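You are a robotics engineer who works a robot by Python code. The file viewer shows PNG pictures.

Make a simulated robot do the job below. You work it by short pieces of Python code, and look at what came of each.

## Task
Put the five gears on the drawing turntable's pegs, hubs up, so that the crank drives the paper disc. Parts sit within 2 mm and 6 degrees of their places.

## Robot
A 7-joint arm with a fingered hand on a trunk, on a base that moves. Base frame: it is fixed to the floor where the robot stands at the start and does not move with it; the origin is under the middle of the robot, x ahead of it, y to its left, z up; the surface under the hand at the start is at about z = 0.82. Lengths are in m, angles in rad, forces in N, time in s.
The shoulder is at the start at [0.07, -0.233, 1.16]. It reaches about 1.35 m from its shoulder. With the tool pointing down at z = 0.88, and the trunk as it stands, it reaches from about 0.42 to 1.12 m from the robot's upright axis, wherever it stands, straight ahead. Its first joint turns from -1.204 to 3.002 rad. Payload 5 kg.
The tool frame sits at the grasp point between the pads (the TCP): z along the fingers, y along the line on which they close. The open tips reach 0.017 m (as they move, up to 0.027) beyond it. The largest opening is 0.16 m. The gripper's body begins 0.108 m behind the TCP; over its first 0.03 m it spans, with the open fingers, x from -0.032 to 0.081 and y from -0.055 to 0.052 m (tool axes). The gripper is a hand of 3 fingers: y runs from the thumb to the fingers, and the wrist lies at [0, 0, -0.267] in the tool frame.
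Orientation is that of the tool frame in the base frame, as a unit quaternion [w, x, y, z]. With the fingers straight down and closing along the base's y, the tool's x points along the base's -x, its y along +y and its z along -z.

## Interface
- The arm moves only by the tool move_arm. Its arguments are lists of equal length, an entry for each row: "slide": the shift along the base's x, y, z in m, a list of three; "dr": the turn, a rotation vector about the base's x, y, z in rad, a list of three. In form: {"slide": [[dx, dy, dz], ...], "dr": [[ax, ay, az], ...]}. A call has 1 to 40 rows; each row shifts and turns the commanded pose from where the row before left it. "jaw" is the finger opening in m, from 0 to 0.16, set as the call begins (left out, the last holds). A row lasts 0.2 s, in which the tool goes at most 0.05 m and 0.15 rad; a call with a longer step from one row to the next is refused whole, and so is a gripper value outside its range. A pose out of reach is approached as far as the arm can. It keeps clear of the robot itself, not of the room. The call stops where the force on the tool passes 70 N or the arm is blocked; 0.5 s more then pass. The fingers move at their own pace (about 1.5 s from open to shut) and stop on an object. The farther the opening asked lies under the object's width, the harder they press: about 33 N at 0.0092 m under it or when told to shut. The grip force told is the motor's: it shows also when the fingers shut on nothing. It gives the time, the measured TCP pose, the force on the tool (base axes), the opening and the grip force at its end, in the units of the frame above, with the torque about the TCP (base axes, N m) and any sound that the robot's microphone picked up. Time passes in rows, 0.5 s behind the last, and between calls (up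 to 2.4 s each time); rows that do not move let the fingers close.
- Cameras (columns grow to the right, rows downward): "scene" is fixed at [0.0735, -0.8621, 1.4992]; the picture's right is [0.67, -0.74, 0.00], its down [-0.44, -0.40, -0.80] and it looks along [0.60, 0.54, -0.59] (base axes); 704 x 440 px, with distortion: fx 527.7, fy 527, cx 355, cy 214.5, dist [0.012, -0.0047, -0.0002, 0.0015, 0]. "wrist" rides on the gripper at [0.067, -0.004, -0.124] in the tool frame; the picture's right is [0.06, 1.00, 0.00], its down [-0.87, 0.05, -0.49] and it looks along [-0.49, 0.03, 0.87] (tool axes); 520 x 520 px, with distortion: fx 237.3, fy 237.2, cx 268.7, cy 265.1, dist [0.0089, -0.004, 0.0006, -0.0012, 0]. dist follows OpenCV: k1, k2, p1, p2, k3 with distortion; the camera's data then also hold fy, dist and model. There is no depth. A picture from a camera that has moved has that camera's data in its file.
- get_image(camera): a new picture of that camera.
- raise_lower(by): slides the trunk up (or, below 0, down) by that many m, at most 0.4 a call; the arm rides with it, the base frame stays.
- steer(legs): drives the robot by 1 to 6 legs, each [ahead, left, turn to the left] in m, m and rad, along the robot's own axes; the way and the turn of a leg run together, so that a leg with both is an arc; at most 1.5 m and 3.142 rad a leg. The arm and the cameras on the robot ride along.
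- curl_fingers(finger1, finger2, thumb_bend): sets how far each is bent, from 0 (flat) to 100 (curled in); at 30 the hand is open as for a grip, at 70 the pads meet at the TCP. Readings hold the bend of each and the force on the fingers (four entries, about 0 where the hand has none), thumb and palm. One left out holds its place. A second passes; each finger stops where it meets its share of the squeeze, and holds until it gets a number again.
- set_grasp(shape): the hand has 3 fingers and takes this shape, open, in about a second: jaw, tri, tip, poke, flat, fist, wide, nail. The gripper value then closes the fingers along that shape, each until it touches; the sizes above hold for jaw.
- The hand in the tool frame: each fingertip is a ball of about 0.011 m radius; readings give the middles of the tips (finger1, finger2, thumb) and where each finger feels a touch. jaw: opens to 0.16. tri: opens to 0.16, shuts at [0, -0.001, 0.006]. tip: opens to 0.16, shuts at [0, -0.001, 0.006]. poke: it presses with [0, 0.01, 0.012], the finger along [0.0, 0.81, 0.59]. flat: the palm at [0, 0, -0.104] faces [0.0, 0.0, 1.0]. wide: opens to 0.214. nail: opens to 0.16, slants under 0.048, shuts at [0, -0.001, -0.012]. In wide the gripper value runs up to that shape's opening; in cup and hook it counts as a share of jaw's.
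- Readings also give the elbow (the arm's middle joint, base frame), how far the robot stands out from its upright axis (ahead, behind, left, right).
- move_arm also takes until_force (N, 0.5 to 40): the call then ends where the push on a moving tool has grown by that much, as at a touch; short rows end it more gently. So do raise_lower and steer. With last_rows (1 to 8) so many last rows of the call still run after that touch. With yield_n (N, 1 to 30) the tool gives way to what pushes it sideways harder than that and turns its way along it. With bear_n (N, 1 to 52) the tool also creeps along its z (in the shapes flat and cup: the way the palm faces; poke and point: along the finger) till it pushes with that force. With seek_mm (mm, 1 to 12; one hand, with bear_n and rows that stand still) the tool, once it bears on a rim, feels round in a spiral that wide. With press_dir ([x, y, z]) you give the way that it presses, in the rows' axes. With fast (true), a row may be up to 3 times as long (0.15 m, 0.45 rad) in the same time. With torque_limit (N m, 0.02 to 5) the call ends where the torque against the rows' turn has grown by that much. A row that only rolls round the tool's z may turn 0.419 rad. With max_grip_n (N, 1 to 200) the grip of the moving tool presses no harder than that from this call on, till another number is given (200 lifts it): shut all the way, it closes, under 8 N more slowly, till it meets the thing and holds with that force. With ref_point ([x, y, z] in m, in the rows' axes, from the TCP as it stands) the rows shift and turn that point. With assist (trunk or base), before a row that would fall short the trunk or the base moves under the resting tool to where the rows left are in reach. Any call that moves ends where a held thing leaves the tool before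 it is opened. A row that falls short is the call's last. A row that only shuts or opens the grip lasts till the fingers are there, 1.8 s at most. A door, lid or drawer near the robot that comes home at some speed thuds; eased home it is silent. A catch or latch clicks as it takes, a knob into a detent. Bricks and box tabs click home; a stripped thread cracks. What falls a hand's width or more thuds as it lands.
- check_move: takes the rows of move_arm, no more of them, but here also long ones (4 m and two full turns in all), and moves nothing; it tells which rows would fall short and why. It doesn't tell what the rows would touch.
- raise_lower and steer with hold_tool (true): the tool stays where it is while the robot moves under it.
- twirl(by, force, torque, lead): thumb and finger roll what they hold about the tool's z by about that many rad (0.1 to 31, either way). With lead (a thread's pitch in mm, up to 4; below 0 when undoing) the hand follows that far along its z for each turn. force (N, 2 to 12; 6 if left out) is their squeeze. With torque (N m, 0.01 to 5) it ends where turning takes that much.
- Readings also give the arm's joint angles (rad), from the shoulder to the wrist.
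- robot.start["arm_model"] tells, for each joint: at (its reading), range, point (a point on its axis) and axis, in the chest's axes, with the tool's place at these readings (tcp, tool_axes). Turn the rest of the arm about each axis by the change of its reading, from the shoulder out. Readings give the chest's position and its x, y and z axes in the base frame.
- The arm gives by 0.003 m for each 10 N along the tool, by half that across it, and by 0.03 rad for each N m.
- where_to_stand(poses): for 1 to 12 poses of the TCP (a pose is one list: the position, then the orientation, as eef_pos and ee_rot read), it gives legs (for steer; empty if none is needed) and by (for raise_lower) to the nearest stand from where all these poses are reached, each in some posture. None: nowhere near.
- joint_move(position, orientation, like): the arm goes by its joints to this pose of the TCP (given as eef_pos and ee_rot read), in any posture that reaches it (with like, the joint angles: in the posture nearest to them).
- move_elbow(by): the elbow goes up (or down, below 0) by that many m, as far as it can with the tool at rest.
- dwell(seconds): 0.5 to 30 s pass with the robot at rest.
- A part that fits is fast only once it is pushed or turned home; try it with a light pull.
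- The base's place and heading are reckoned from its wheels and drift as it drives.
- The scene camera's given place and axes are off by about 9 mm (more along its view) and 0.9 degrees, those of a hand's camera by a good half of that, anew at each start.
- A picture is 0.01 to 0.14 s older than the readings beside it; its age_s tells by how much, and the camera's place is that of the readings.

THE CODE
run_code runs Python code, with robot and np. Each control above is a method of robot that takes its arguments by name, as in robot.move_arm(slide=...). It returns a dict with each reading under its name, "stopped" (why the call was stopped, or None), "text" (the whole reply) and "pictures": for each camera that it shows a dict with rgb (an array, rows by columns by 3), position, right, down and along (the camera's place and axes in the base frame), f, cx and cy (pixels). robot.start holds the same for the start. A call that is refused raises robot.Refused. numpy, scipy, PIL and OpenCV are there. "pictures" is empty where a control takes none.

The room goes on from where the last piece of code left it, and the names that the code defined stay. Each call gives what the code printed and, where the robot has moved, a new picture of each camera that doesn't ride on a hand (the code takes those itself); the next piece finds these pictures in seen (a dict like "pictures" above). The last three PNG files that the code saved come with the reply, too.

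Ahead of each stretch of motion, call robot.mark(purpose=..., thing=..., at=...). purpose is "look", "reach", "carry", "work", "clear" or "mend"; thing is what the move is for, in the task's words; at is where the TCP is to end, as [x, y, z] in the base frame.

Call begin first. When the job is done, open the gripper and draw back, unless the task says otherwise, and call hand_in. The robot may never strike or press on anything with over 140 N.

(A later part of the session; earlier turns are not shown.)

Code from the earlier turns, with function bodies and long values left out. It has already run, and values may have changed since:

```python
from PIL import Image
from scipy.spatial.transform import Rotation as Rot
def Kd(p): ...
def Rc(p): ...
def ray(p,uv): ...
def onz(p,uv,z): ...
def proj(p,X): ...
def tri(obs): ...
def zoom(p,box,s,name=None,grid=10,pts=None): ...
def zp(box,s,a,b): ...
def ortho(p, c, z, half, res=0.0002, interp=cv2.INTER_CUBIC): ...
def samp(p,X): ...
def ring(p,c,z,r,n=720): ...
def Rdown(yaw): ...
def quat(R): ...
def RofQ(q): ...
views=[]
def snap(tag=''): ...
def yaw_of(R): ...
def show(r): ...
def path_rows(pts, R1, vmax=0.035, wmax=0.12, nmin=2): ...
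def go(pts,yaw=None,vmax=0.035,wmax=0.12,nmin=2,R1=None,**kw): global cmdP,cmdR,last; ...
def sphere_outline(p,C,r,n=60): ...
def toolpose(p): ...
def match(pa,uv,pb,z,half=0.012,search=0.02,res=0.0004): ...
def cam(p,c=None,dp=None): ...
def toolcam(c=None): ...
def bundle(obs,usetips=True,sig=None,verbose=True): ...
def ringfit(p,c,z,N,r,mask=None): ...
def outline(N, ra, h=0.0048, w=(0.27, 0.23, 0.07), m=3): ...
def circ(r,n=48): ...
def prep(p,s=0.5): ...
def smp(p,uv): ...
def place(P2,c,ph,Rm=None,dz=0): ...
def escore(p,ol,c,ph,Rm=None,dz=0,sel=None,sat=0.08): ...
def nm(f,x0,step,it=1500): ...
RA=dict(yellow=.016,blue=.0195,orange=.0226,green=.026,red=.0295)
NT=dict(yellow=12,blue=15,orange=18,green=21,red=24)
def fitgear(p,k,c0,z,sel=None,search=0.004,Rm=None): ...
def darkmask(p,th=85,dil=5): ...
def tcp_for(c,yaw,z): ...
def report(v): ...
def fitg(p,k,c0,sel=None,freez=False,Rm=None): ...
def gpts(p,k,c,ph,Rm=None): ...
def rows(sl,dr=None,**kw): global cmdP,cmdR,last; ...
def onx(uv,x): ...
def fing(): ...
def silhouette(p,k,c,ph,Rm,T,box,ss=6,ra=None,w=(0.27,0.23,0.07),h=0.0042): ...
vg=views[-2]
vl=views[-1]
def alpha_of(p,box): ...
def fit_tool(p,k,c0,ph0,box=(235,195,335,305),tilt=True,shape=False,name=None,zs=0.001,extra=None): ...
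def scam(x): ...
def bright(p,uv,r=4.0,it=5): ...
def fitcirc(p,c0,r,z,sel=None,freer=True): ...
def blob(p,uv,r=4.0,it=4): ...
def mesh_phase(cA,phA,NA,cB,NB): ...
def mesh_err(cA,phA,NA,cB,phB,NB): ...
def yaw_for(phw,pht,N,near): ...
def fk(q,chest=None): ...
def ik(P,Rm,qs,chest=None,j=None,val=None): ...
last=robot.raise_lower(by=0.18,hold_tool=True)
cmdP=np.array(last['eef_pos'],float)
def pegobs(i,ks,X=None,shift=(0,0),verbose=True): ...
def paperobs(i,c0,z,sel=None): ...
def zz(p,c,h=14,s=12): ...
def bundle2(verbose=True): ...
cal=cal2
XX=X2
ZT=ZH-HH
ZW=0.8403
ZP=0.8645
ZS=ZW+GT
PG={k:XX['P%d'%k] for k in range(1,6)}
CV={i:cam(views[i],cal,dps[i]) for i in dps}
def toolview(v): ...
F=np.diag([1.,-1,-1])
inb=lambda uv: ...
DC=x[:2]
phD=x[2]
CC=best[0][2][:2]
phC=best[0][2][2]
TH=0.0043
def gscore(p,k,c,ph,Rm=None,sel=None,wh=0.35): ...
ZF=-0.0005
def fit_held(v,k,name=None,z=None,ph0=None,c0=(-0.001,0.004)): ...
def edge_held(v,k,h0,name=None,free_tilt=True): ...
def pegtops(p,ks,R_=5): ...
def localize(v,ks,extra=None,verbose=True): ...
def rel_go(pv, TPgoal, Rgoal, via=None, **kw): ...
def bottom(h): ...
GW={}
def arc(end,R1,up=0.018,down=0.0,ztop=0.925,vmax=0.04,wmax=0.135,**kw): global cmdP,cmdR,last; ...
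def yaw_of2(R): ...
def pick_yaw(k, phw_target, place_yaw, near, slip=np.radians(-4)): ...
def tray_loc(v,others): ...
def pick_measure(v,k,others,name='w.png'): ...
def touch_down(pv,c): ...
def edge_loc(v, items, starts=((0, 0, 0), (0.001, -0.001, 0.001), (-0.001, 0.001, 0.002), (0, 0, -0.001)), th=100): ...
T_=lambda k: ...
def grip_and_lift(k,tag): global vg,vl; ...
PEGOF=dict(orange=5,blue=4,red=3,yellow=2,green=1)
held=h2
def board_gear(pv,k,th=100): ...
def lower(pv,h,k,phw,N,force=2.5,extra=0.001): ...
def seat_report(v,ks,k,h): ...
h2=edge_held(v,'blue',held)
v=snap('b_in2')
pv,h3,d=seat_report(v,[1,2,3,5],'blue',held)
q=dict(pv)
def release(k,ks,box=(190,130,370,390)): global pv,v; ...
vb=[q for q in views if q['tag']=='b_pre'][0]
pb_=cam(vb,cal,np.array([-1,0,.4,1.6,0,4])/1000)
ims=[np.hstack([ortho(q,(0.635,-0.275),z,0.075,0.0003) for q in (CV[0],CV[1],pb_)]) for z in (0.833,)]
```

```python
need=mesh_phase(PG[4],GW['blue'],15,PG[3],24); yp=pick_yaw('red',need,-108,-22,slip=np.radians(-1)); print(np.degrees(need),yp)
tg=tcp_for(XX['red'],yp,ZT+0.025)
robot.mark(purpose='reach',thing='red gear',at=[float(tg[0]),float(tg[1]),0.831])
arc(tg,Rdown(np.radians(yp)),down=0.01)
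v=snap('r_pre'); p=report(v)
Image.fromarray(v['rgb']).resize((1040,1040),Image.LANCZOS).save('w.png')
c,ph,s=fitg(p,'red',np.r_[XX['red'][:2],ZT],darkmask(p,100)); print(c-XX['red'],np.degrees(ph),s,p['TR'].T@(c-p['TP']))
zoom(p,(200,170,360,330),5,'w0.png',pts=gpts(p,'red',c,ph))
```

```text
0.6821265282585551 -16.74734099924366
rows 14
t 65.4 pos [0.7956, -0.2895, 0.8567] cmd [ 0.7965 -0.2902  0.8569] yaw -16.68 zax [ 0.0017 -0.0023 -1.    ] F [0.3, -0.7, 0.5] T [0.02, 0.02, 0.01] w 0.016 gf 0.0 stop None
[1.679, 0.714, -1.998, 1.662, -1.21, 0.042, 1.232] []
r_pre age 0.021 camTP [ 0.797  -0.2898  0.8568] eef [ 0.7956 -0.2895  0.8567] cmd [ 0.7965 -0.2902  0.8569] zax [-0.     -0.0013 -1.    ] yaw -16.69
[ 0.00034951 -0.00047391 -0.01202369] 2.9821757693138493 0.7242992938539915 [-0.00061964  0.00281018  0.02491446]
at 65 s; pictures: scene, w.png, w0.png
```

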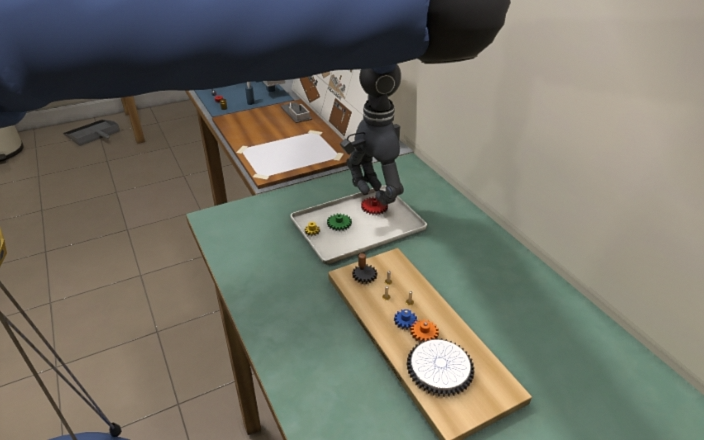

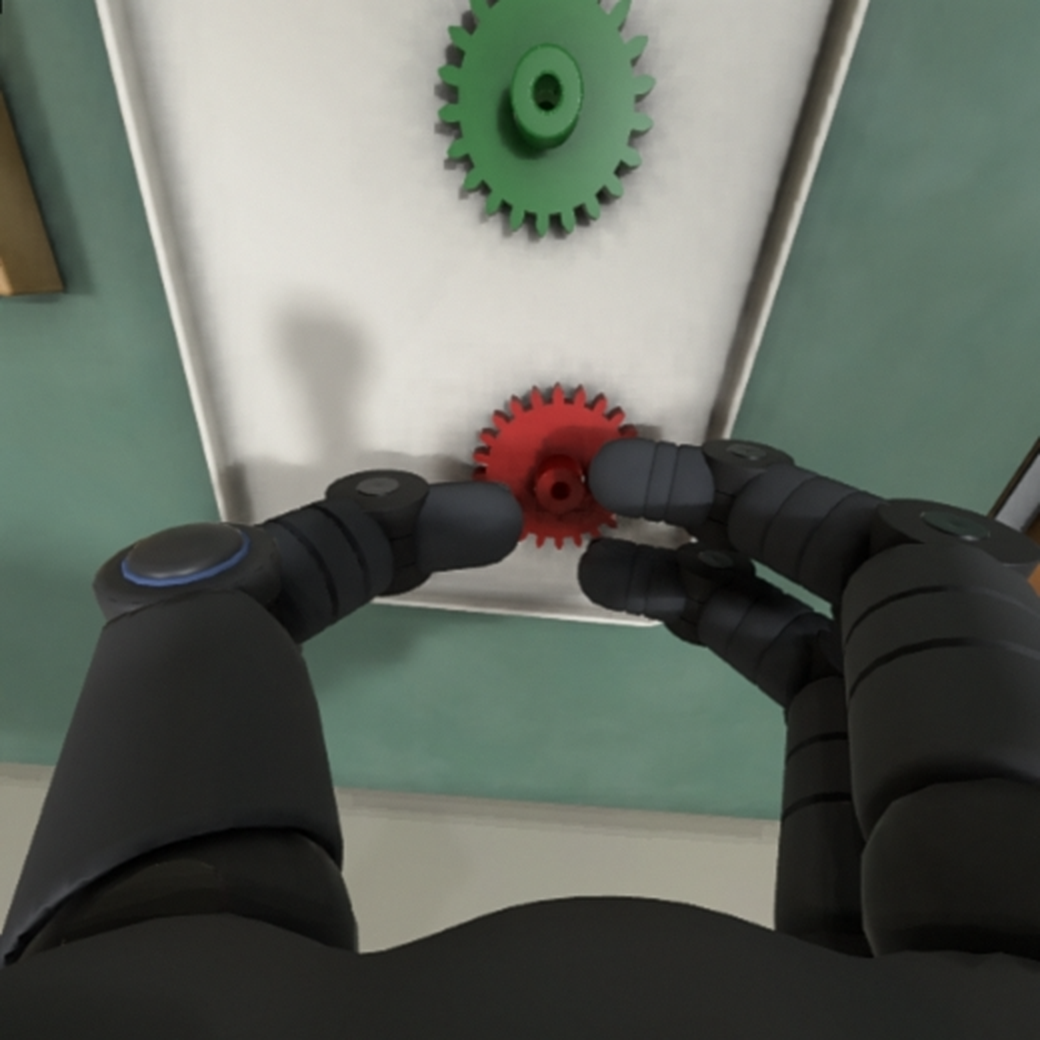

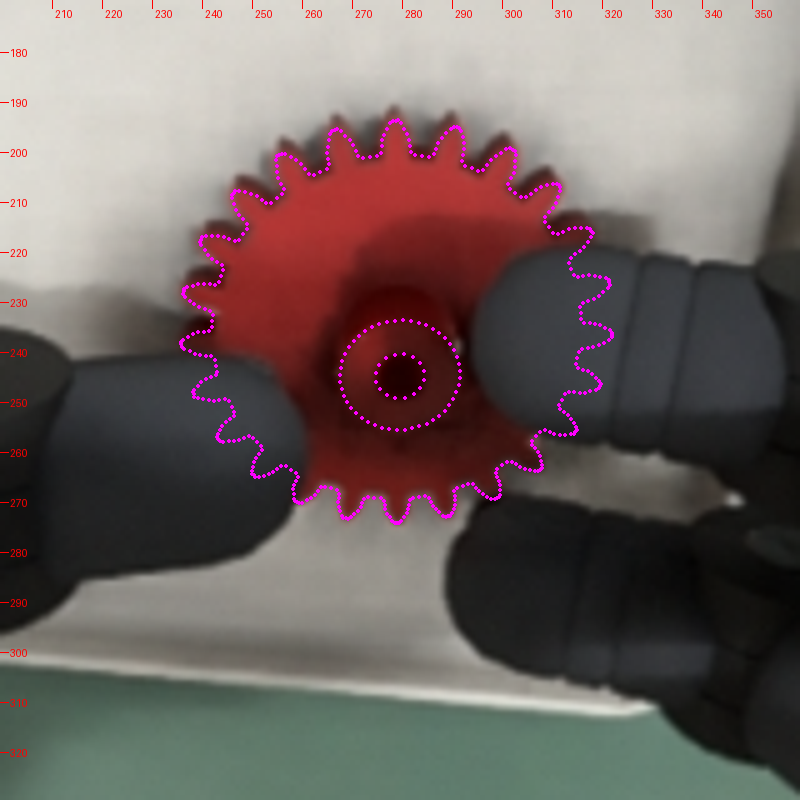

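```python
HUBOFF=np.array([-0.0002,0.004,0])
touch_down(p,c); fing(); vt=snap('r_touch'); p=report(vt)
pv=edge_loc(vt,[T_('red'),T_('green')],starts=((0,0,0),(0,0,.001))); gt=pv['TR'].T@(T_('red')[1]-pv['TP']); print('in tool',(gt*1000).round(2))
if last['stopped'] and abs(gt[2]-ZF)<0.0015 and np.linalg.norm(gt[:2]-HUBOFF[:2])<0.002:
    if grip_and_lift('red','r'):
        h0=(np.array([-0.0002,0.0044,-0.0007]),0,F); 
        _=fit_held(vg,'red',z=-0.0007); held=fit_held(vl,'red',z=-0.0007); h2=edge_held(vl,'red',(np.r_[held[0][:2],-0.0007],held[1],held[2]),'w.png')
else: zoom(pv,(200,180,360,340),5,'w.png',pts=gpts(pv,*T_('red')))
```

```text
t 68.5 pos [0.7977, -0.2898, 0.8305] cmd [ 0.7977 -0.2898  0.8305] yaw -16.68 zax [ 0.0017 -0.0023 -1.    ] F [0.6, 0.3, 0.1] T [0.02, -0.01, -0.05] w 0.0161 gf 0.0 stop stopped in row 12: the force on the tool changed by as much as was asked; the commanded pose now lies on the row's line, as far along as the tool got
   bend: [71.0, 71.0, 57.0] | finger forces: [0.1, 0.0, 0.0, 0.0, 0.2, 0.0] | fingertips: [[0.0153, 0.0184, -0.0113], [-0.0148, 0.0192, -0.0116], [0.0001, -0.0191, -0.0135]] | 
r_touch age 0.04 camTP [ 0.7976 -0.2918  0.8316] eef [ 0.7977 -0.2898  0.8305] cmd [ 0.7977 -0.2898  0.8305] zax [ 1.2e-03  3.0e-04 -1.0e+00] yaw -16.67
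r_touch edge loc [-0.   0.8  0.  -0.   0.2 -0.7] 1.268 TP [ 0.7976 -0.291   0.8316]
in tool [ 0.73  4.12 -0.3 ]
t 70.0 pos [0.7963, -0.2913, 0.8288] cmd [ 0.7963 -0.2913  0.8288] yaw -16.68 zax [ 0.0017 -0.0023 -1.    ] F [-0.5, -0.4, 1.9] T [0.03, 0.01, 0.0] w 0.0037 gf 8.4 stop None
   bend: [74.0, 74.0, 86.0] | finger forces: [4.7, 2.5, 0.0, 0.0, 5.2, 0.1] | fingertips: [[0.0147, 0.0096, -0.013], [-0.0147, 0.0108, -0.0124], [-0.0002, -0.0137, -0.0137]] | touch: [[0.0096, 0.0071, -0.0102], [-0.0069, 0.0083, -0.0126], [0.0017, -0.0046, -0.0127]] | 
r_grip age 0.047 camTP [ 0.7976 -0.2912  0.8304] eef [ 0.7963 -0.2913  0.8288] cmd [ 0.7963 -0.2913  0.8288] zax [ 2.2e-03 -4.0e-04 -1.0e+00] yaw -16.75
t 71.1 pos [0.7958, -0.2895, 0.8503] cmd [ 0.7963 -0.2913  0.8508] yaw -16.68 zax [ 0.0037 -0.0026 -1.    ] F [0.0, 0.0, -0.6] T [-0.03, 0.0, -0.02] w 0.0032 gf 7.9 stop None
   bend: [74.0, 74.0, 86.0] | finger forces: [3.7, 2.4, 0.0, 0.0, 4.2, 0.1] | fingertips: [[0.0151, 0.0106, -0.0114], [-0.0147, 0.0108, -0.0124], [-0.0002, -0.0137, -0.0137]] | touch: [[0.0083, 0.0061, -0.0117], [-0.0066, 0.0086, -0.0126], [0.0009, -0.0041, -0.0129]] | 
r_lift age 0.045 camTP [ 0.7967 -0.2916  0.852 ] eef [ 0.7958 -0.2895  0.8503] cmd [ 0.7963 -0.2913  0.8508] zax [ 6.e-03  1.e-04 -1.e+00] yaw -16.64
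red face [-0.94  4.64 -0.75] bottom [-0.95  4.63  7.25] hubtop [ -0.92   4.66 -12.75] ph 6.2 tilt [ 0.1 -0.1] [] cost 413
red face [-0.41  4.72 -0.82] bottom [-0.48  4.69  7.18] hubtop [ -0.3    4.78 -12.82] ph 7.6 tilt [ 0.3 -0.5] [] cost 598
r_lift edge: face [-0.25  4.83 -0.7 ] bottom [-0.32  4.78  7.3 ] hubtop [ -0.14   4.9  -12.7 ] ph 8.1 tilt [ 0.4 -0.5] 0.47
at 71 s; pictures: scene, w.png
```

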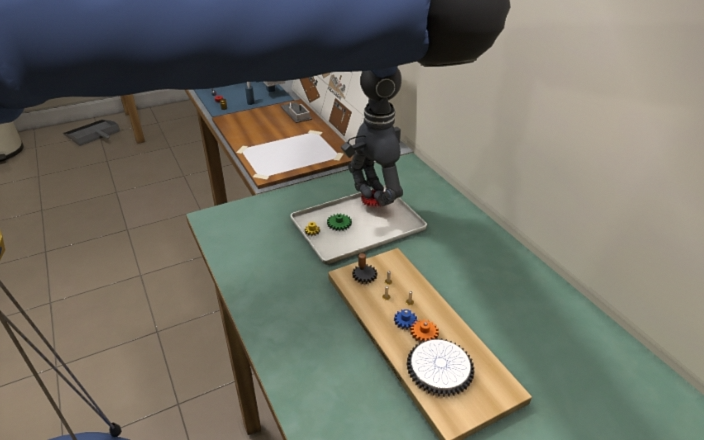

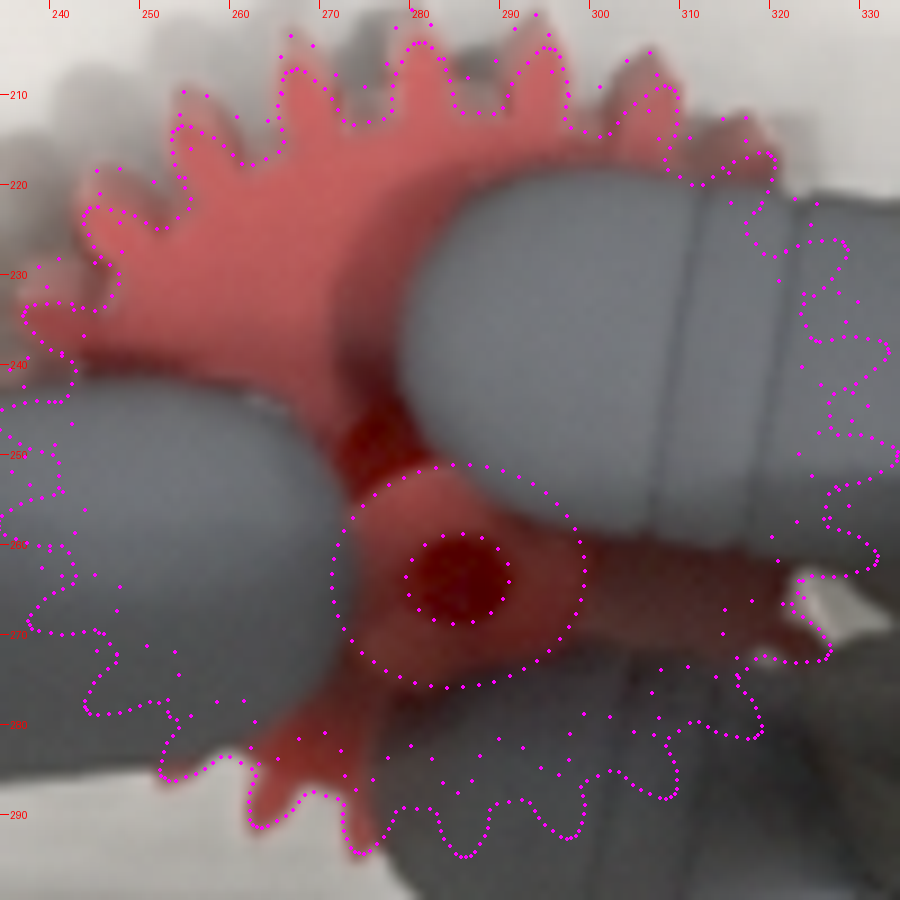

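```python
held=h2
yw=yaw_for(mesh_phase(PG[4],GW['blue'],15,PG[3],24),held[1],24,-106); Rg=Rdown(np.radians(yw)); print(yw)
goal=PG[3]+[0,0,0.008]-Rg.apply(bottom(held))
arc(goal,Rg,up=0.008,down=0.006,ztop=0.915,vmax=0.035); fing()
v=snap('r_c1'); p=report(v)
Image.fromarray(v['rgb']).resize((1040,1040),Image.LANCZOS).save('w.png')
```

```text
-112.36896585301659
rows 17
t 74.8 pos [0.6057, -0.5187, 0.8794] cmd [ 0.6054 -0.5194  0.8798] yaw -112.33 zax [-4.4e-03 -6.0e-04 -1.0e+00] F [-0.8, -0.8, 0.1] T [0.03, 0.03, 0.01] w 0.0031 gf 7.7 stop None
[1.738, 1.257, -2.005, 1.979, -1.3, -0.065, 2.663] []
   bend: [74.0, 74.0, 86.0] | finger forces: [3.6, 2.4, 0.1, 0.1, 4.0, 0.0] | fingertips: [[0.0151, 0.0106, -0.0114], [-0.0147, 0.0108, -0.0124], [-0.0002, -0.0137, -0.0137]] | touch: [[0.0079, 0.006, -0.0123], [-0.0078, 0.0076, -0.0134], [0.0012, -0.0041, -0.0131]] | 
r_c1 age 0.027 camTP [ 0.605  -0.5204  0.8807] eef [ 0.6057 -0.5187  0.8794] cmd [ 0.6054 -0.5194  0.8798] zax [-0.005 -0.002 -1.   ] yaw -112.29
at 75 s; pictures: scene, w.png
```

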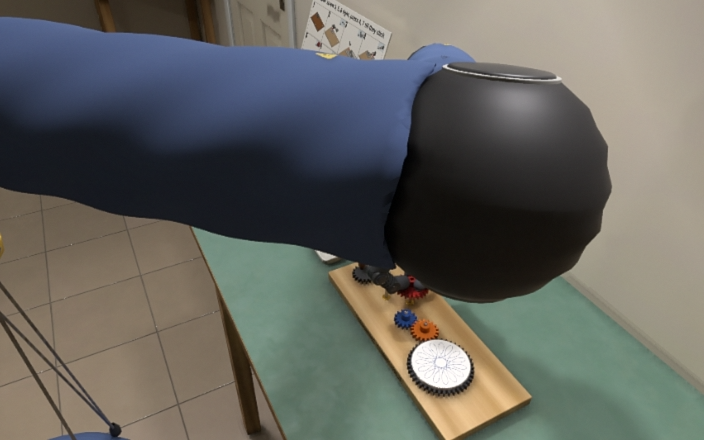

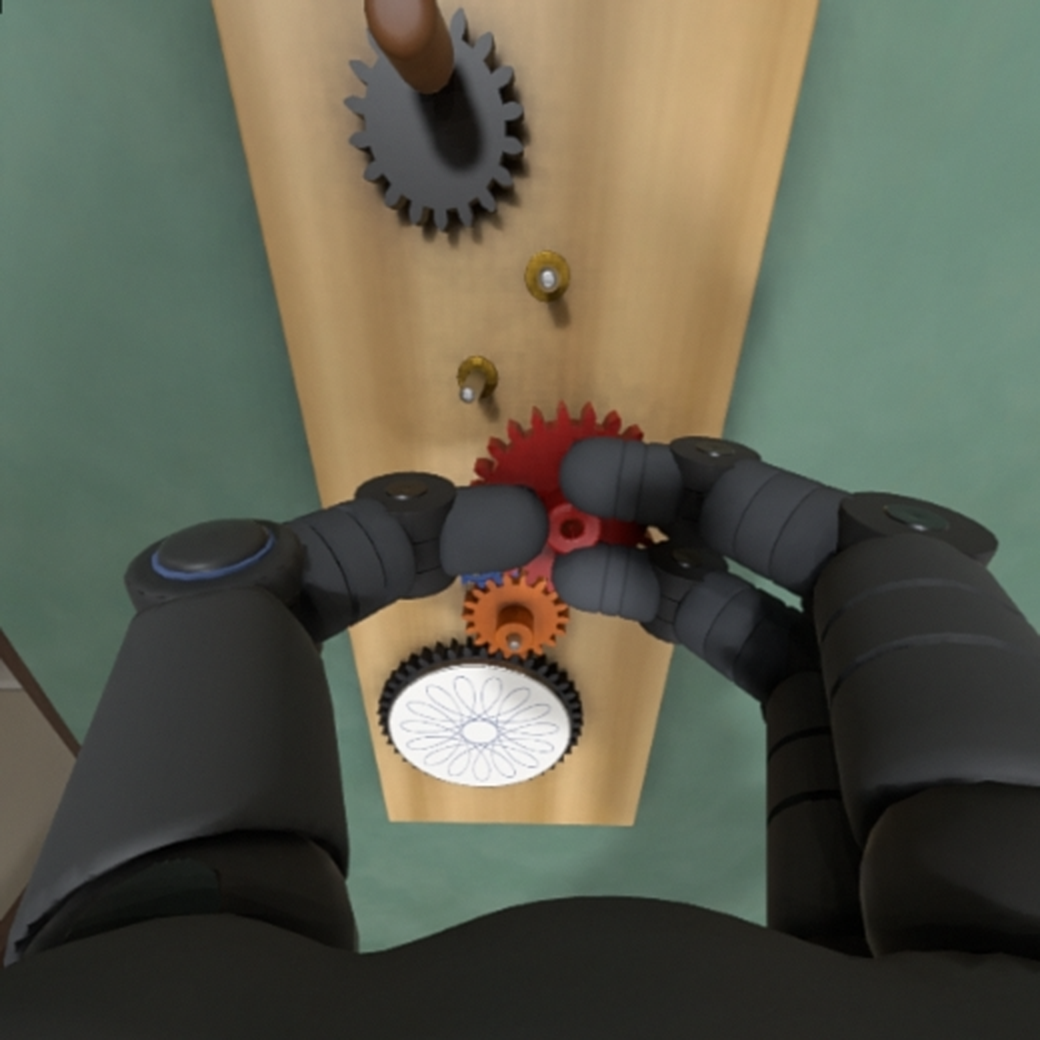

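```python
pv=localize(v,[1,2,5]); board_gear(pv,'orange'); h2=edge_held(v,'red',held,'w0.png')
def crank_fit(pv):
    x,s=nm(lambda x:escore(pv,outline(18,RA['crank'],TH),[x[0],x[1],ZS],x[2]),[*CC,phC],[.0003,.0003,.02]); print('crank off',((x[:2]-CC)*1000).round(2),'ph %.1f'%np.degrees(x[2]),round(s,2)); return x
crank_fit(pv)
print(((PG[3]-(pv['TP']+pv['TR']@bottom(h2)))*1000).round(2))
zoom(pv,(170,20,340,420),3,'w.png',pts=np.vstack([proj(pv,[PG[k] for k in PG]),proj(pv,[XX['BC']]),proj(pv,place(outline(15,RA['blue'],TH,m=1)[0],[*PG[4][:2],ZS],GW['blue']))]))
```

```text
r_c1 loc dp [ 1.1  1.  -0.5  0.3 -0.1 -0.2] res px [ 0.1 -0.3  0.   0.5 -0.1 -0.2] TP [ 0.6061 -0.5193  0.8802] yaw -112.31 zax [-0.0049 -0.0017 -1.    ]
orange off peg [-0.63 -0.63] ph -0.6 s 0.95
r_c1 edge: face [-0.33  4.93 -0.7 ] bottom [-0.5   4.82  7.3 ] hubtop [ -0.07   5.09 -12.7 ] ph 8.2 tilt [ 0.8 -1.2] 0.557
crank off [-0.31 -0.29] ph 9.3 0.52
[-0.66  0.14 -8.42]
at 75 s; pictures: w0.png, w.png
```

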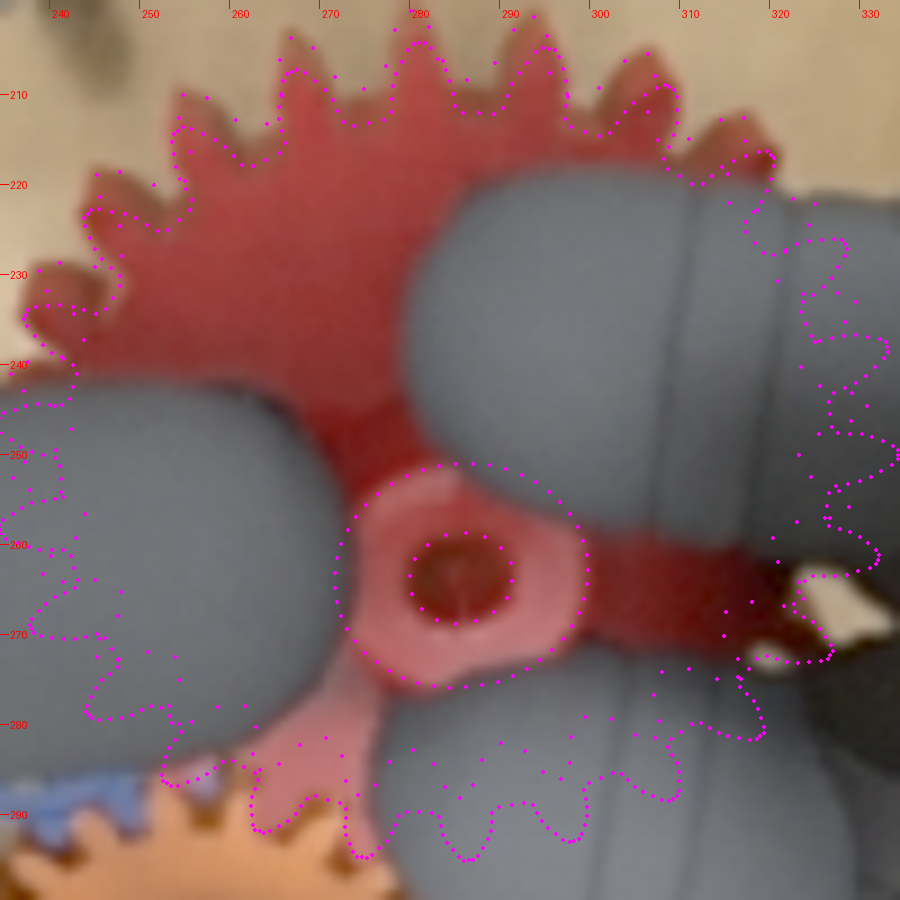

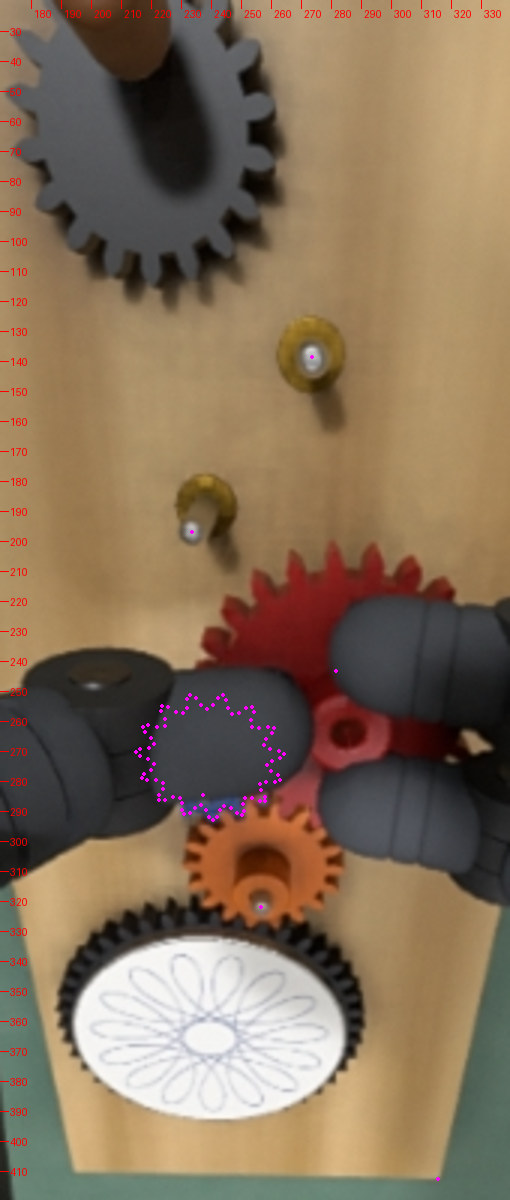

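```python
pv['TP']=pv['TP']+np.array([0.0002,0.0002,0])
lower(pv,h2,3,mesh_phase(PG[4],GW['blue'],15,PG[3],24),24,force=3.5); fing()
v=snap('r_in'); pv,h3,d=seat_report(v,[1,2,5],'red',h2)
q=dict(pv); q['rgb']=(255*(v['rgb']/255.)**0.7).astype(np.uint8); zoom(q,(180,130,360,390),4,'w.png',pts=proj(pv,[PG[k] for k in PG]))
```

```text
offset [-0.85 -0.05 -8.42] dyaw -0.2
t 77.9 pos [0.6053, -0.5187, 0.861] cmd [ 0.6053 -0.5187  0.861 ] yaw -112.84 zax [-0.0055  0.0011 -1.    ] F [0.7, -2.2, -1.0] T [-0.02, 0.0, -0.01] w 0.0024 gf 7.7 stop stopped in row 13: the force on the tool changed by as much as was asked; the commanded pose now lies on the row's line, as far along as the tool got
   bend: [74.0, 75.0, 86.0] | finger forces: [4.4, 4.5, 0.0, 0.1, 4.1, 0.0] | fingertips: [[0.0154, 0.0099, -0.0121], [-0.0157, 0.0108, -0.0134], [-0.0002, -0.0137, -0.0137]] | touch: [[0.0075, 0.0056, -0.012], [-0.0083, 0.0077, -0.0119], [0.001, -0.0031, -0.0146]] | 
r_in loc dp [ 0.4  0.3 -0.   0.4 -0.1  0.3] res px [-0.  -0.2  0.   0.4 -0.  -0.1] TP [ 0.6052 -0.5192  0.8613] yaw -112.76 zax [-4.8e-03  2.0e-04 -1.0e+00]
r_in edge: face [-0.55  5.07 -0.7 ] bottom [-0.77  5.    7.3 ] hubtop [ -0.23   5.19 -12.7 ] ph 9.3 tilt [ 0.6 -1.5] 0.507
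bottom - washer [-0.21 -0.36 13.7 ]
at 78 s; pictures: scene, w.png
```

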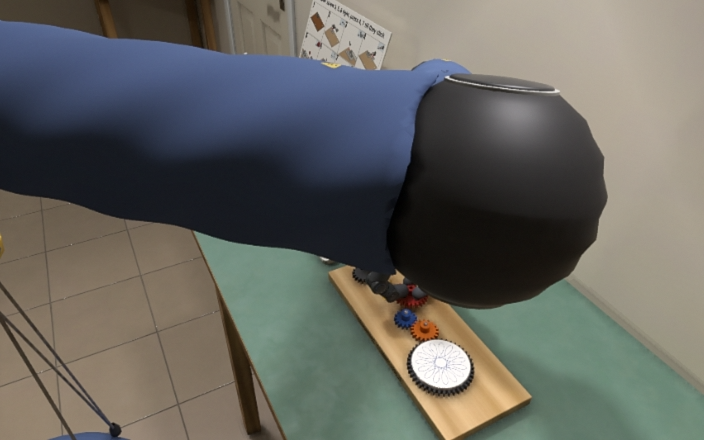

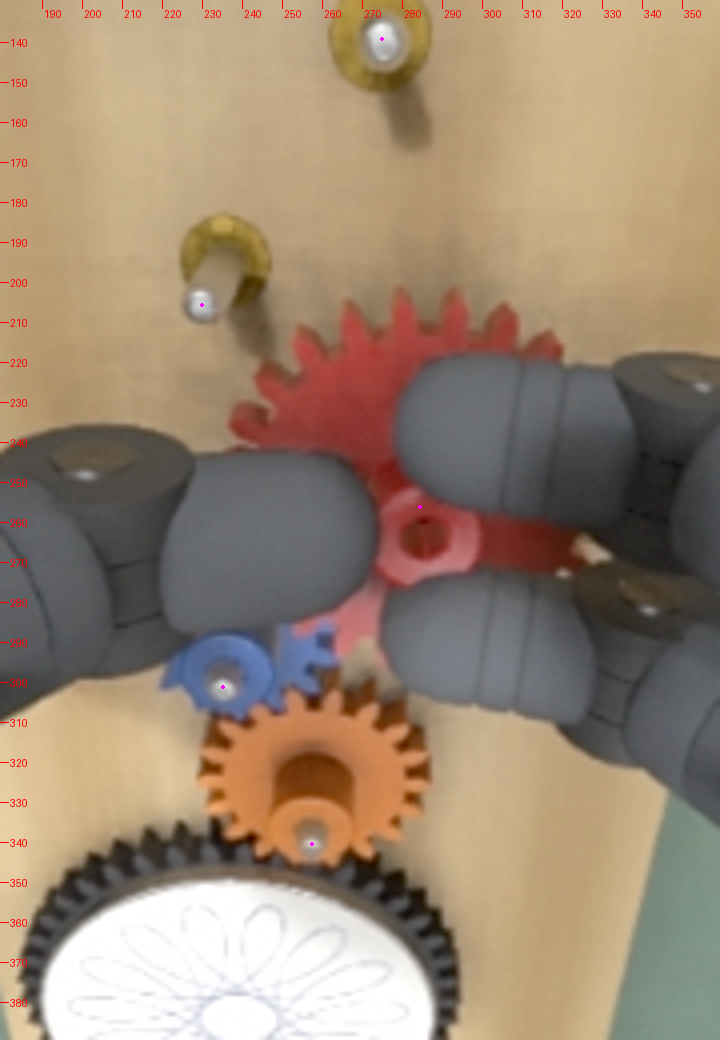

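```python
rows([[0.0001,-0.0006,-0.001]]+[[0,0,-0.0015]]*9,[[0,0,np.radians(-0.7)]]+[[0,0,0]]*9,until_force=4.5); fing()
v=snap('r_in2'); pv,h3,d=seat_report(v,[1,2,4,5],'red',h3)
q=dict(pv); q['rgb']=(255*(v['rgb']/255.)**0.7).astype(np.uint8); zoom(q,(180,130,360,390),4,'w.png',pts=proj(pv,[PG[k] for k in PG]))
```

```text
t 80.2 pos [0.6049, -0.521, 0.8461] cmd [ 0.6054 -0.5193  0.8465] yaw -113.41 zax [-0.0039  0.0022 -1.    ] F [-0.7, -0.6, 3.0] T [0.0, -0.04, 0.0] w 0.0023 gf 7.7 stop None
   bend: [75.0, 75.0, 86.0] | finger forces: [6.3, 4.6, 0.0, 0.0, 5.7, 0.0] | fingertips: [[0.0147, 0.0085, -0.0123], [-0.0157, 0.0108, -0.0134], [-0.0002, -0.0137, -0.0137]] | touch: [[0.0096, 0.0065, -0.0102], [-0.0087, 0.0071, -0.0119], [0.0007, -0.0032, -0.0143]] | 
r_in2 loc dp [-0.   0.   0.8  0.2 -0.  -0.1] res px [-0.1 -0.4  0.4  1.  -0.3 -0.2 -0.   0. ] TP [ 0.6052 -0.5197  0.8468] yaw -113.31 zax [-0.0041  0.0023 -1.    ]
r_in2 edge: face [-0.77  4.69 -0.7 ] bottom [-0.87  4.58  7.3 ] hubtop [ -0.63   4.85 -12.7 ] ph 9.9 tilt [ 0.8 -0.7] 0.462
bottom - washer [-0.6  -0.83 -0.77]
at 80 s; pictures: scene, w.png
```

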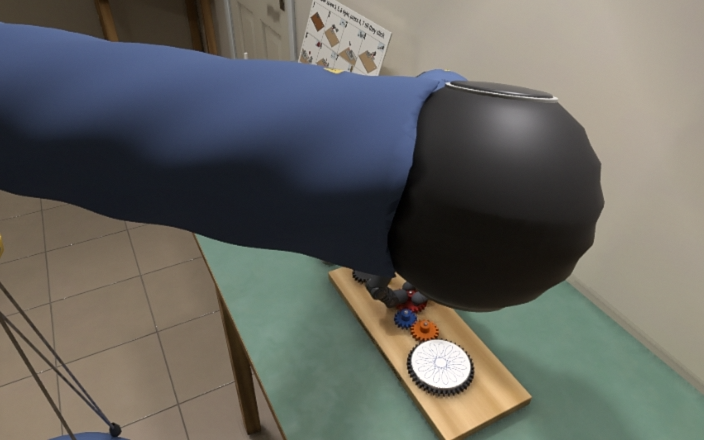

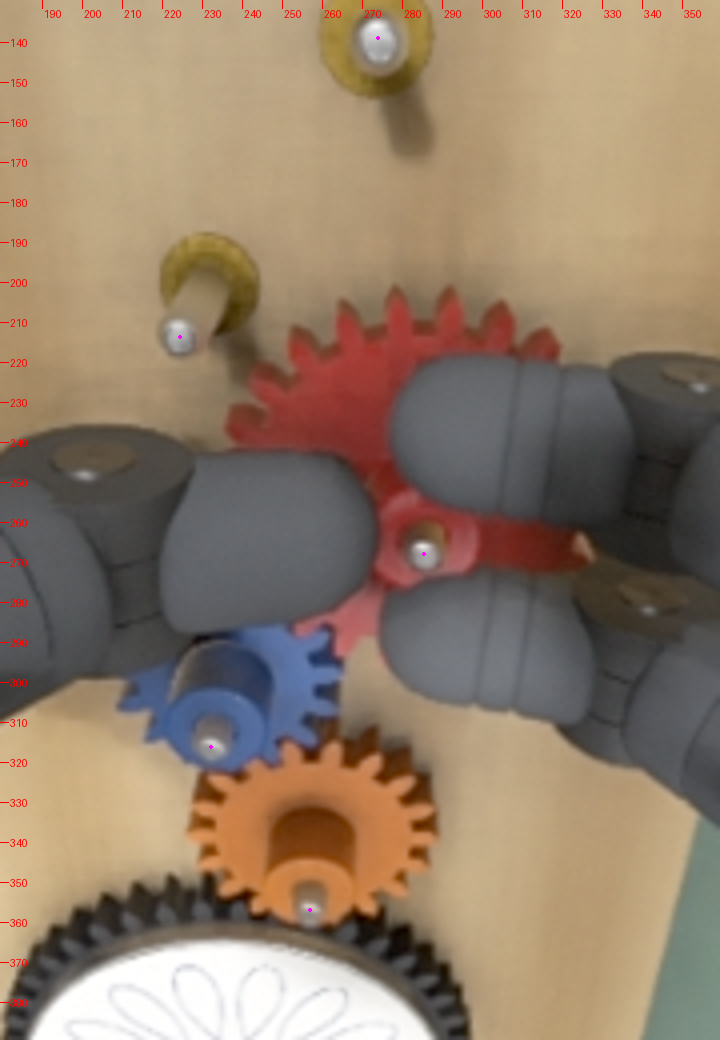

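```python
c,ph=board_gear(pv,'red'); board_gear(pv,'orange'); xc=crank_fit(pv)
phC=np.radians(9.2)
phY=mesh_phase(PG[3],GW['red'],24,PG[2],12); phG=mesh_phase(PG[2],phY,12,PG[1],21); phG2=mesh_phase(CC,phC,18,PG[1],21)
print('yellow',np.degrees(phY),'green from yellow',np.degrees(phG),'green from crank',np.degrees(phG2),'mismatch (pitch)',mesh_err(CC,phC,18,PG[1],phG,21))
print('red-blue',mesh_err(PG[4],GW['blue'],15,PG[3],GW['red'],24))
```

```text
red off peg [-0.31 -0.48] ph 1.8 s 0.38
orange off peg [-0.45 -0.34] ph -0.8 s 1.01
crank off [-0.21 -0.38] ph 9.2 0.48
yellow 27.56838655420778 green from yellow 2.718619338791953 green from crank 1.0087318697685688 mismatch (pitch) 0.09974343569303079
red-blue 0.07349829843350864
at 80 s; pictures: none, as the robot has not moved
```

```python
release('red',[1,2,3,4,5],(180,130,360,390)); print('red-blue',mesh_err(PG[4],GW['blue'],15,PG[3],GW['red'],24))
import shutil; shutil.copy('w.png','rel.png')
phY=mesh_phase(PG[3],GW['red'],24,PG[2],12); phG=mesh_phase(PG[2],phY,12,PG[1],21); phG2=mesh_phase(CC,phC,18,PG[1],21); print(np.degrees([phG,phG2]))
needG=phG2+0.4*((phG-phG2+np.pi/21)%(2*np.pi/21)-np.pi/21)
yp=pick_yaw('green',needG,-106,-68,slip=np.radians(1)); print(np.degrees(needG),yp)
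tg=tcp_for(XX['green'],yp,ZT+0.025)
robot.mark(purpose='reach',thing='green gear',at=[float(tg[0]),float(tg[1]),0.831])
arc(tg,Rdown(np.radians(yp)),down=0.01)
v=snap('g_pre'); p=report(v)
Image.fromarray(v['rgb']).resize((1040,1040),Image.LANCZOS).save('w1.png')
c,ph,s=fitg(p,'green',np.r_[XX['green'][:2],ZT],darkmask(p,100)); print(c-XX['green'],np.degrees(ph),s,p['TR'].T@(c-p['TP']))
zoom(p,(200,170,360,330),5,'w0.png',pts=gpts(p,'green',c,ph))
import os; os.remove('w.png')
```

```text
t 81.2 pos [0.6061, -0.5191, 0.8481] cmd [ 0.6054 -0.5193  0.849 ] yaw -113.16 zax [-0.0066  0.0028 -1.    ] F [0.1, 0.0, 0.2] T [0.01, 0.01, -0.02] w 0.0163 gf 0.0 stop None
   bend: [71.0, 71.0, 56.0] | finger forces: [0.0, 0.1, 0.0, 0.0, 0.0, 0.0] | fingertips: [[0.0141, 0.0193, -0.0117], [-0.0152, 0.0194, -0.011], [-0.0003, -0.0211, -0.0135]] | 
red_rel loc dp [ 0.2  1.3 -0.3  0.6 -0.1  0. ] res px [-0.  -0.3  0.2  0.8 -0.  -0.  -0.2  0.1  0.  -0.3] TP [ 0.6052 -0.5197  0.8485] yaw -113.30 zax [-0.0054  0.0021 -1.    ]
red off peg [ 0.14 -0.02] ph 5.6 s 0.52
red-blue 0.32501866387785805
[7.03039703 1.00873187]
3.417397934710593 -72.46475365829755
rows 12
t 84.0 pos [0.7001, -0.2705, 0.8577] cmd [ 0.7    -0.2704  0.8569] yaw -72.43 zax [ 7.2e-03 -3.0e-04 -1.0e+00] F [-0.7, 0.0, 0.4] T [0.0, -0.03, -0.01] w 0.0166 gf 0.0 stop None
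[1.696, 0.782, -2.028, 1.916, -1.194, -0.051, 2.372] []
g_pre age 0.05 camTP [ 0.7001 -0.2712  0.8588] eef [ 0.7001 -0.2705  0.8577] cmd [ 0.7    -0.2704  0.8569] zax [ 7.1e-03  1.0e-04 -1.0e+00] yaw -72.58
[ 0.00034219 -0.00086378 -0.01202696] 1.7066980820111028 0.7041324283162012 [-0.0002844   0.00407216  0.02689524]
at 84 s; pictures: scene, rel.png, w1.png, w0.png
```

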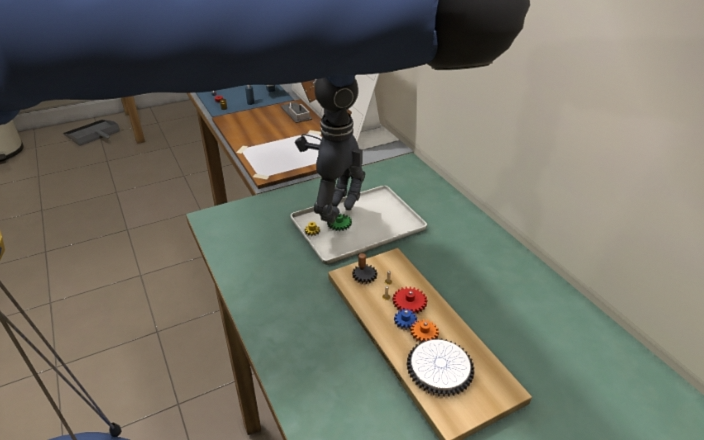

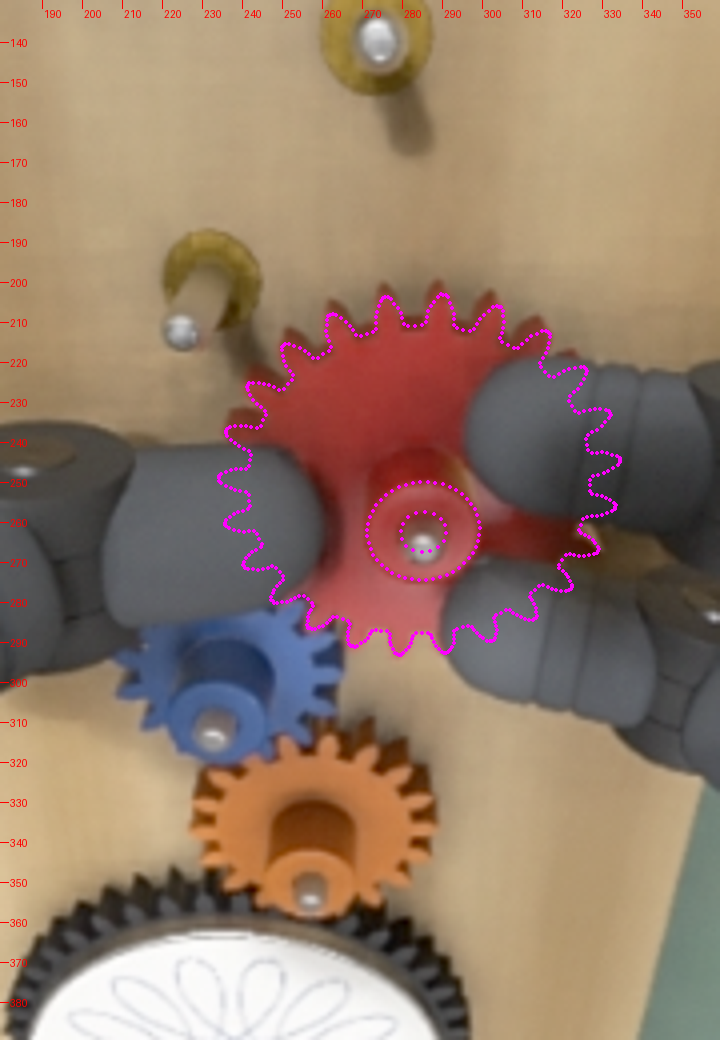

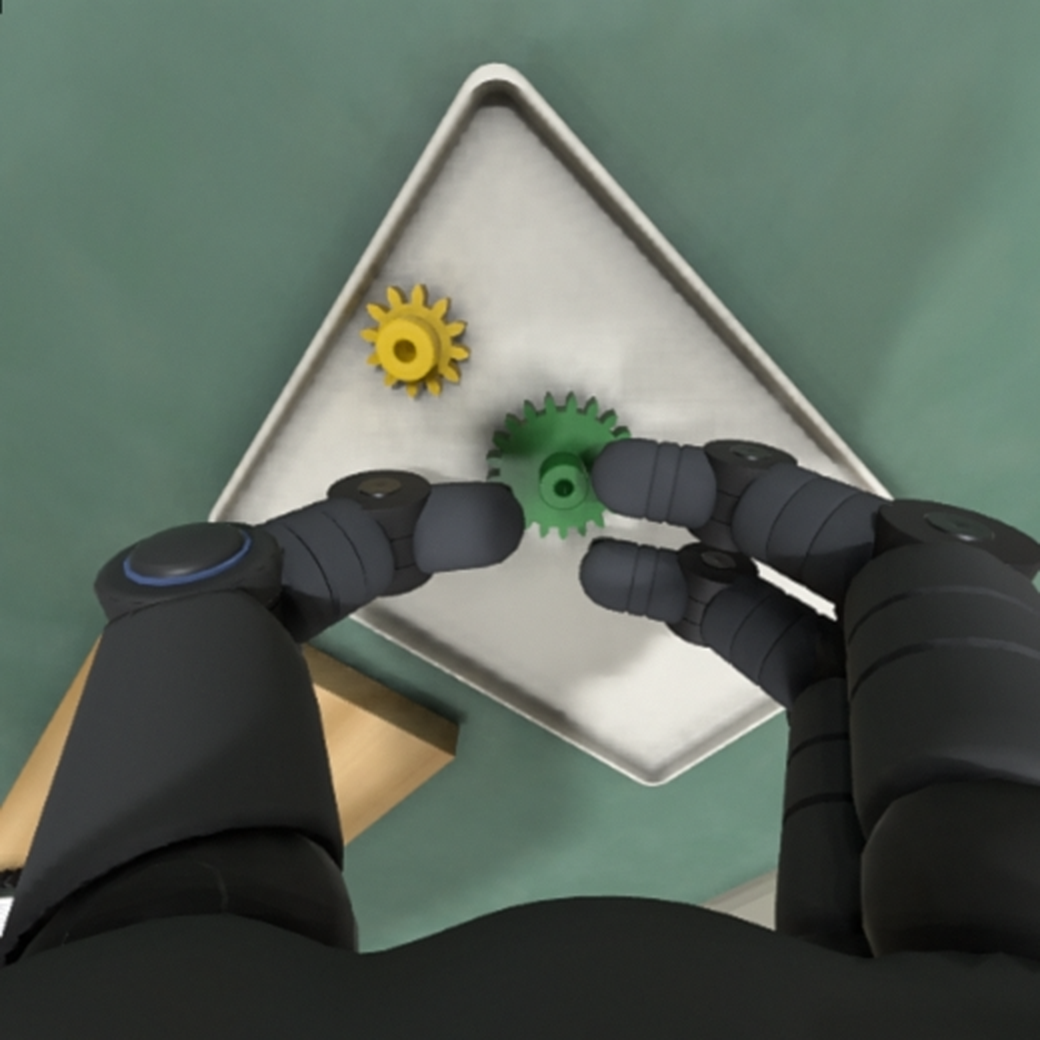

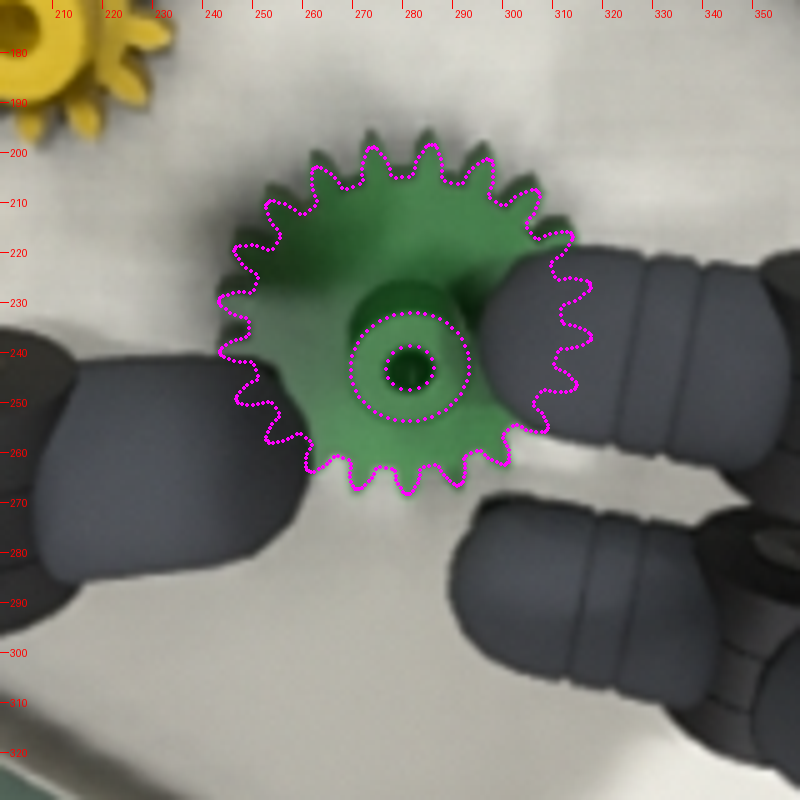

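```python
for tag in ('r_in2','red_rel'):
    vv=[q for q in views if q['tag']==tag][0]; pq=localize(vv,[1,2,3,4,5],verbose=False); print(tag)
    for k in ('red','blue','orange'): board_gear(pq,k)
    x,s=nm(lambda x:escore(pq,outline(42,RA['disc'],.0042),[x[0],x[1],ZS],x[2]),[*DC,phD],[.0003,.0003,.01]); print('disc',((x[:2]-DC)*1000).round(1),np.degrees([x[2],phD]))
    print('mesh',mesh_err(PG[4],GW['blue'],15,PG[3],GW['red'],24),mesh_err(PG[5],GW['orange'],18,PG[4],GW['blue'],15),mesh_err(DC,x[2],42,PG[5],GW['orange'],18))
q=dict(pq); q['rgb']=(255*(pq['rgb']/255.)**0.7).astype(np.uint8); zoom(q,(200,260,300,360),10,'w1.png',pts=np.vstack([proj(pq,place(outline(NT[k],RA[k],TH,m=2)[0],[*PG[PEGOF[k]][:2],ZS],GW[k])) for k in ('red','blue','orange')]))
touch_down(p,c); fing(); vt=snap('g_touch'); p=report(vt)
pv=edge_loc(vt,[T_('green'),T_('yellow')],starts=((0,0,0),(0,0,.001),(0,.001,0))); gt=pv['TR'].T@(T_('green')[1]-pv['TP']); print('in tool',(gt*1000).round(2))
if last['stopped'] and abs(gt[2]-ZF)<0.0015 and np.linalg.norm(gt[:2]-HUBOFF[:2])<0.002:
    if grip_and_lift('green','g'):
        _=fit_held(vg,'green',z=-0.0007); held=fit_held(vl,'green',z=-0.0007); h2=edge_held(vl,'green',(np.r_[held[0][:2],-0.0007],held[1],held[2]),'w.png')
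else: zoom(pv,(200,180,360,340),5,'w.png',pts=gpts(pv,*T_('green')))
```

```text
r_in2
red off peg [-0.31 -0.47] ph 1.8 s 0.38
blue off peg [-0.34 -0.58] ph 9.4 s 0.65
orange off peg [-0.45 -0.33] ph -0.8 s 1.01
disc [-0.7 -0.8] [6.24229968 6.33289367]
mesh 0.035180230244693855 -0.026335887081942788 -0.05212316693598418
red_rel
red off peg [ 0.14 -0.02] ph 5.6 s 0.52
blue off peg [-0.27 -0.6 ] ph 4.4 s 0.72
orange off peg [-0.46 -0.53] ph 1.8 s 1.02
disc [-0.4 -1. ] [6.48452013 6.33289367]
mesh 0.07933198104268369 -0.10598520259182997 0.1041310119351081
t 86.7 pos [0.7006, -0.2697, 0.8307] cmd [ 0.7006 -0.2697  0.8307] yaw -72.43 zax [ 7.2e-03 -3.0e-04 -1.0e+00] F [-0.6, -0.3, 1.0] T [-0.02, -0.02, 0.0] w 0.0167 gf 0.0 stop stopped in row 11: the force on the tool changed by as much as was asked; the commanded pose now lies on the row's line, as far along as the tool got
   bend: [71.0, 71.0, 57.0] | finger forces: [0.1, 0.0, 0.0, 0.0, 0.4, 0.1] | fingertips: [[0.0141, 0.0193, -0.0117], [-0.0152, 0.0194, -0.011], [-0.0002, -0.0198, -0.0125]] | touch: [-, -, [0.0024, -0.0186, -0.0016]] | 
g_touch age 0.038 camTP [ 0.7004 -0.2712  0.8311] eef [ 0.7006 -0.2697  0.8307] cmd [ 0.7006 -0.2697  0.8307] zax [ 6.7e-03  9.0e-04 -1.0e+00] yaw -72.57
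g_touch edge loc [-0.3  0.9  0.6 -0.  -0.9 -0.8] 1.556 TP [ 0.7002 -0.2703  0.8317]
in tool [-0.28  3.82 -0.16]
t 88.2 pos [0.6989, -0.2704, 0.8289] cmd [ 0.6989 -0.2704  0.8289] yaw -72.43 zax [ 7.2e-03 -3.0e-04 -1.0e+00] F [0.4, -0.6, 0.9] T [0.01, 0.0, 0.02] w 0.0026 gf 8.2 stop None
   bend: [75.0, 75.0, 86.0] | finger forces: [3.8, 3.1, 0.0, 0.1, 5.2, 0.0] | fingertips: [[0.0151, 0.0106, -0.013], [-0.0149, 0.0089, -0.0117], [-0.0004, -0.0143, -0.0135]] | touch: [[0.0088, 0.0071, -0.0107], [-0.0078, 0.0063, -0.0117], [-0.0003, -0.0054, -0.013]] | 
g_grip age 0.044 camTP [ 0.7001 -0.2703  0.8307] eef [ 0.6989 -0.2704  0.8289] cmd [ 0.6989 -0.2704  0.8289] zax [ 9.1e-03  1.0e-04 -1.0e+00] yaw -72.59
t 89.3 pos [0.6997, -0.2698, 0.8509] cmd [ 0.6989 -0.2704  0.8509] yaw -72.43 zax [ 7.2e-03 -3.0e-04 -1.0e+00] F [-0.5, 0.5, -0.2] T [0.02, 0.02, -0.01] w 0.0023 gf 8.0 stop None
   bend: [75.0, 75.0, 86.0] | finger forces: [3.7, 3.1, 0.0, 0.1, 5.0, 0.0] | fingertips: [[0.015, 0.0099, -0.0119], [-0.0154, 0.0091, -0.0116], [-0.0004, -0.0143, -0.0135]] | touch: [[0.0075, 0.0059, -0.0114], [-0.0068, 0.0064, -0.0119], [0.0006, -0.0039, -0.0124]] | 
g_lift age 0.032 camTP [ 0.7005 -0.2702  0.8519] eef [ 0.6997 -0.2698  0.8509] cmd [ 0.6989 -0.2704  0.8509] zax [ 9.6e-03 -5.0e-04 -1.0e+00] yaw -72.44
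green face [-2.16  4.71 -0.66] bottom [-1.22  4.85  7.28] hubtop [ -3.59   4.52 -12.57] ph 16.0 tilt [-0.9  6.8] [] cost 244
green face [-2.34  4.89  1.22] bottom [-1.45  3.96  9.11] hubtop [ -3.68   6.28 -10.63] ph 14.7 tilt [6.7 6.4] [] cost 374
g_lift edge: face [-2.03  5.28 -0.7 ] bottom [-0.99  4.35  7.18] hubtop [ -3.6    6.67 -12.52] ph 15.0 tilt [6.7 7.5] 0.177
at 89 s; pictures: scene, w1.png, w.png
```

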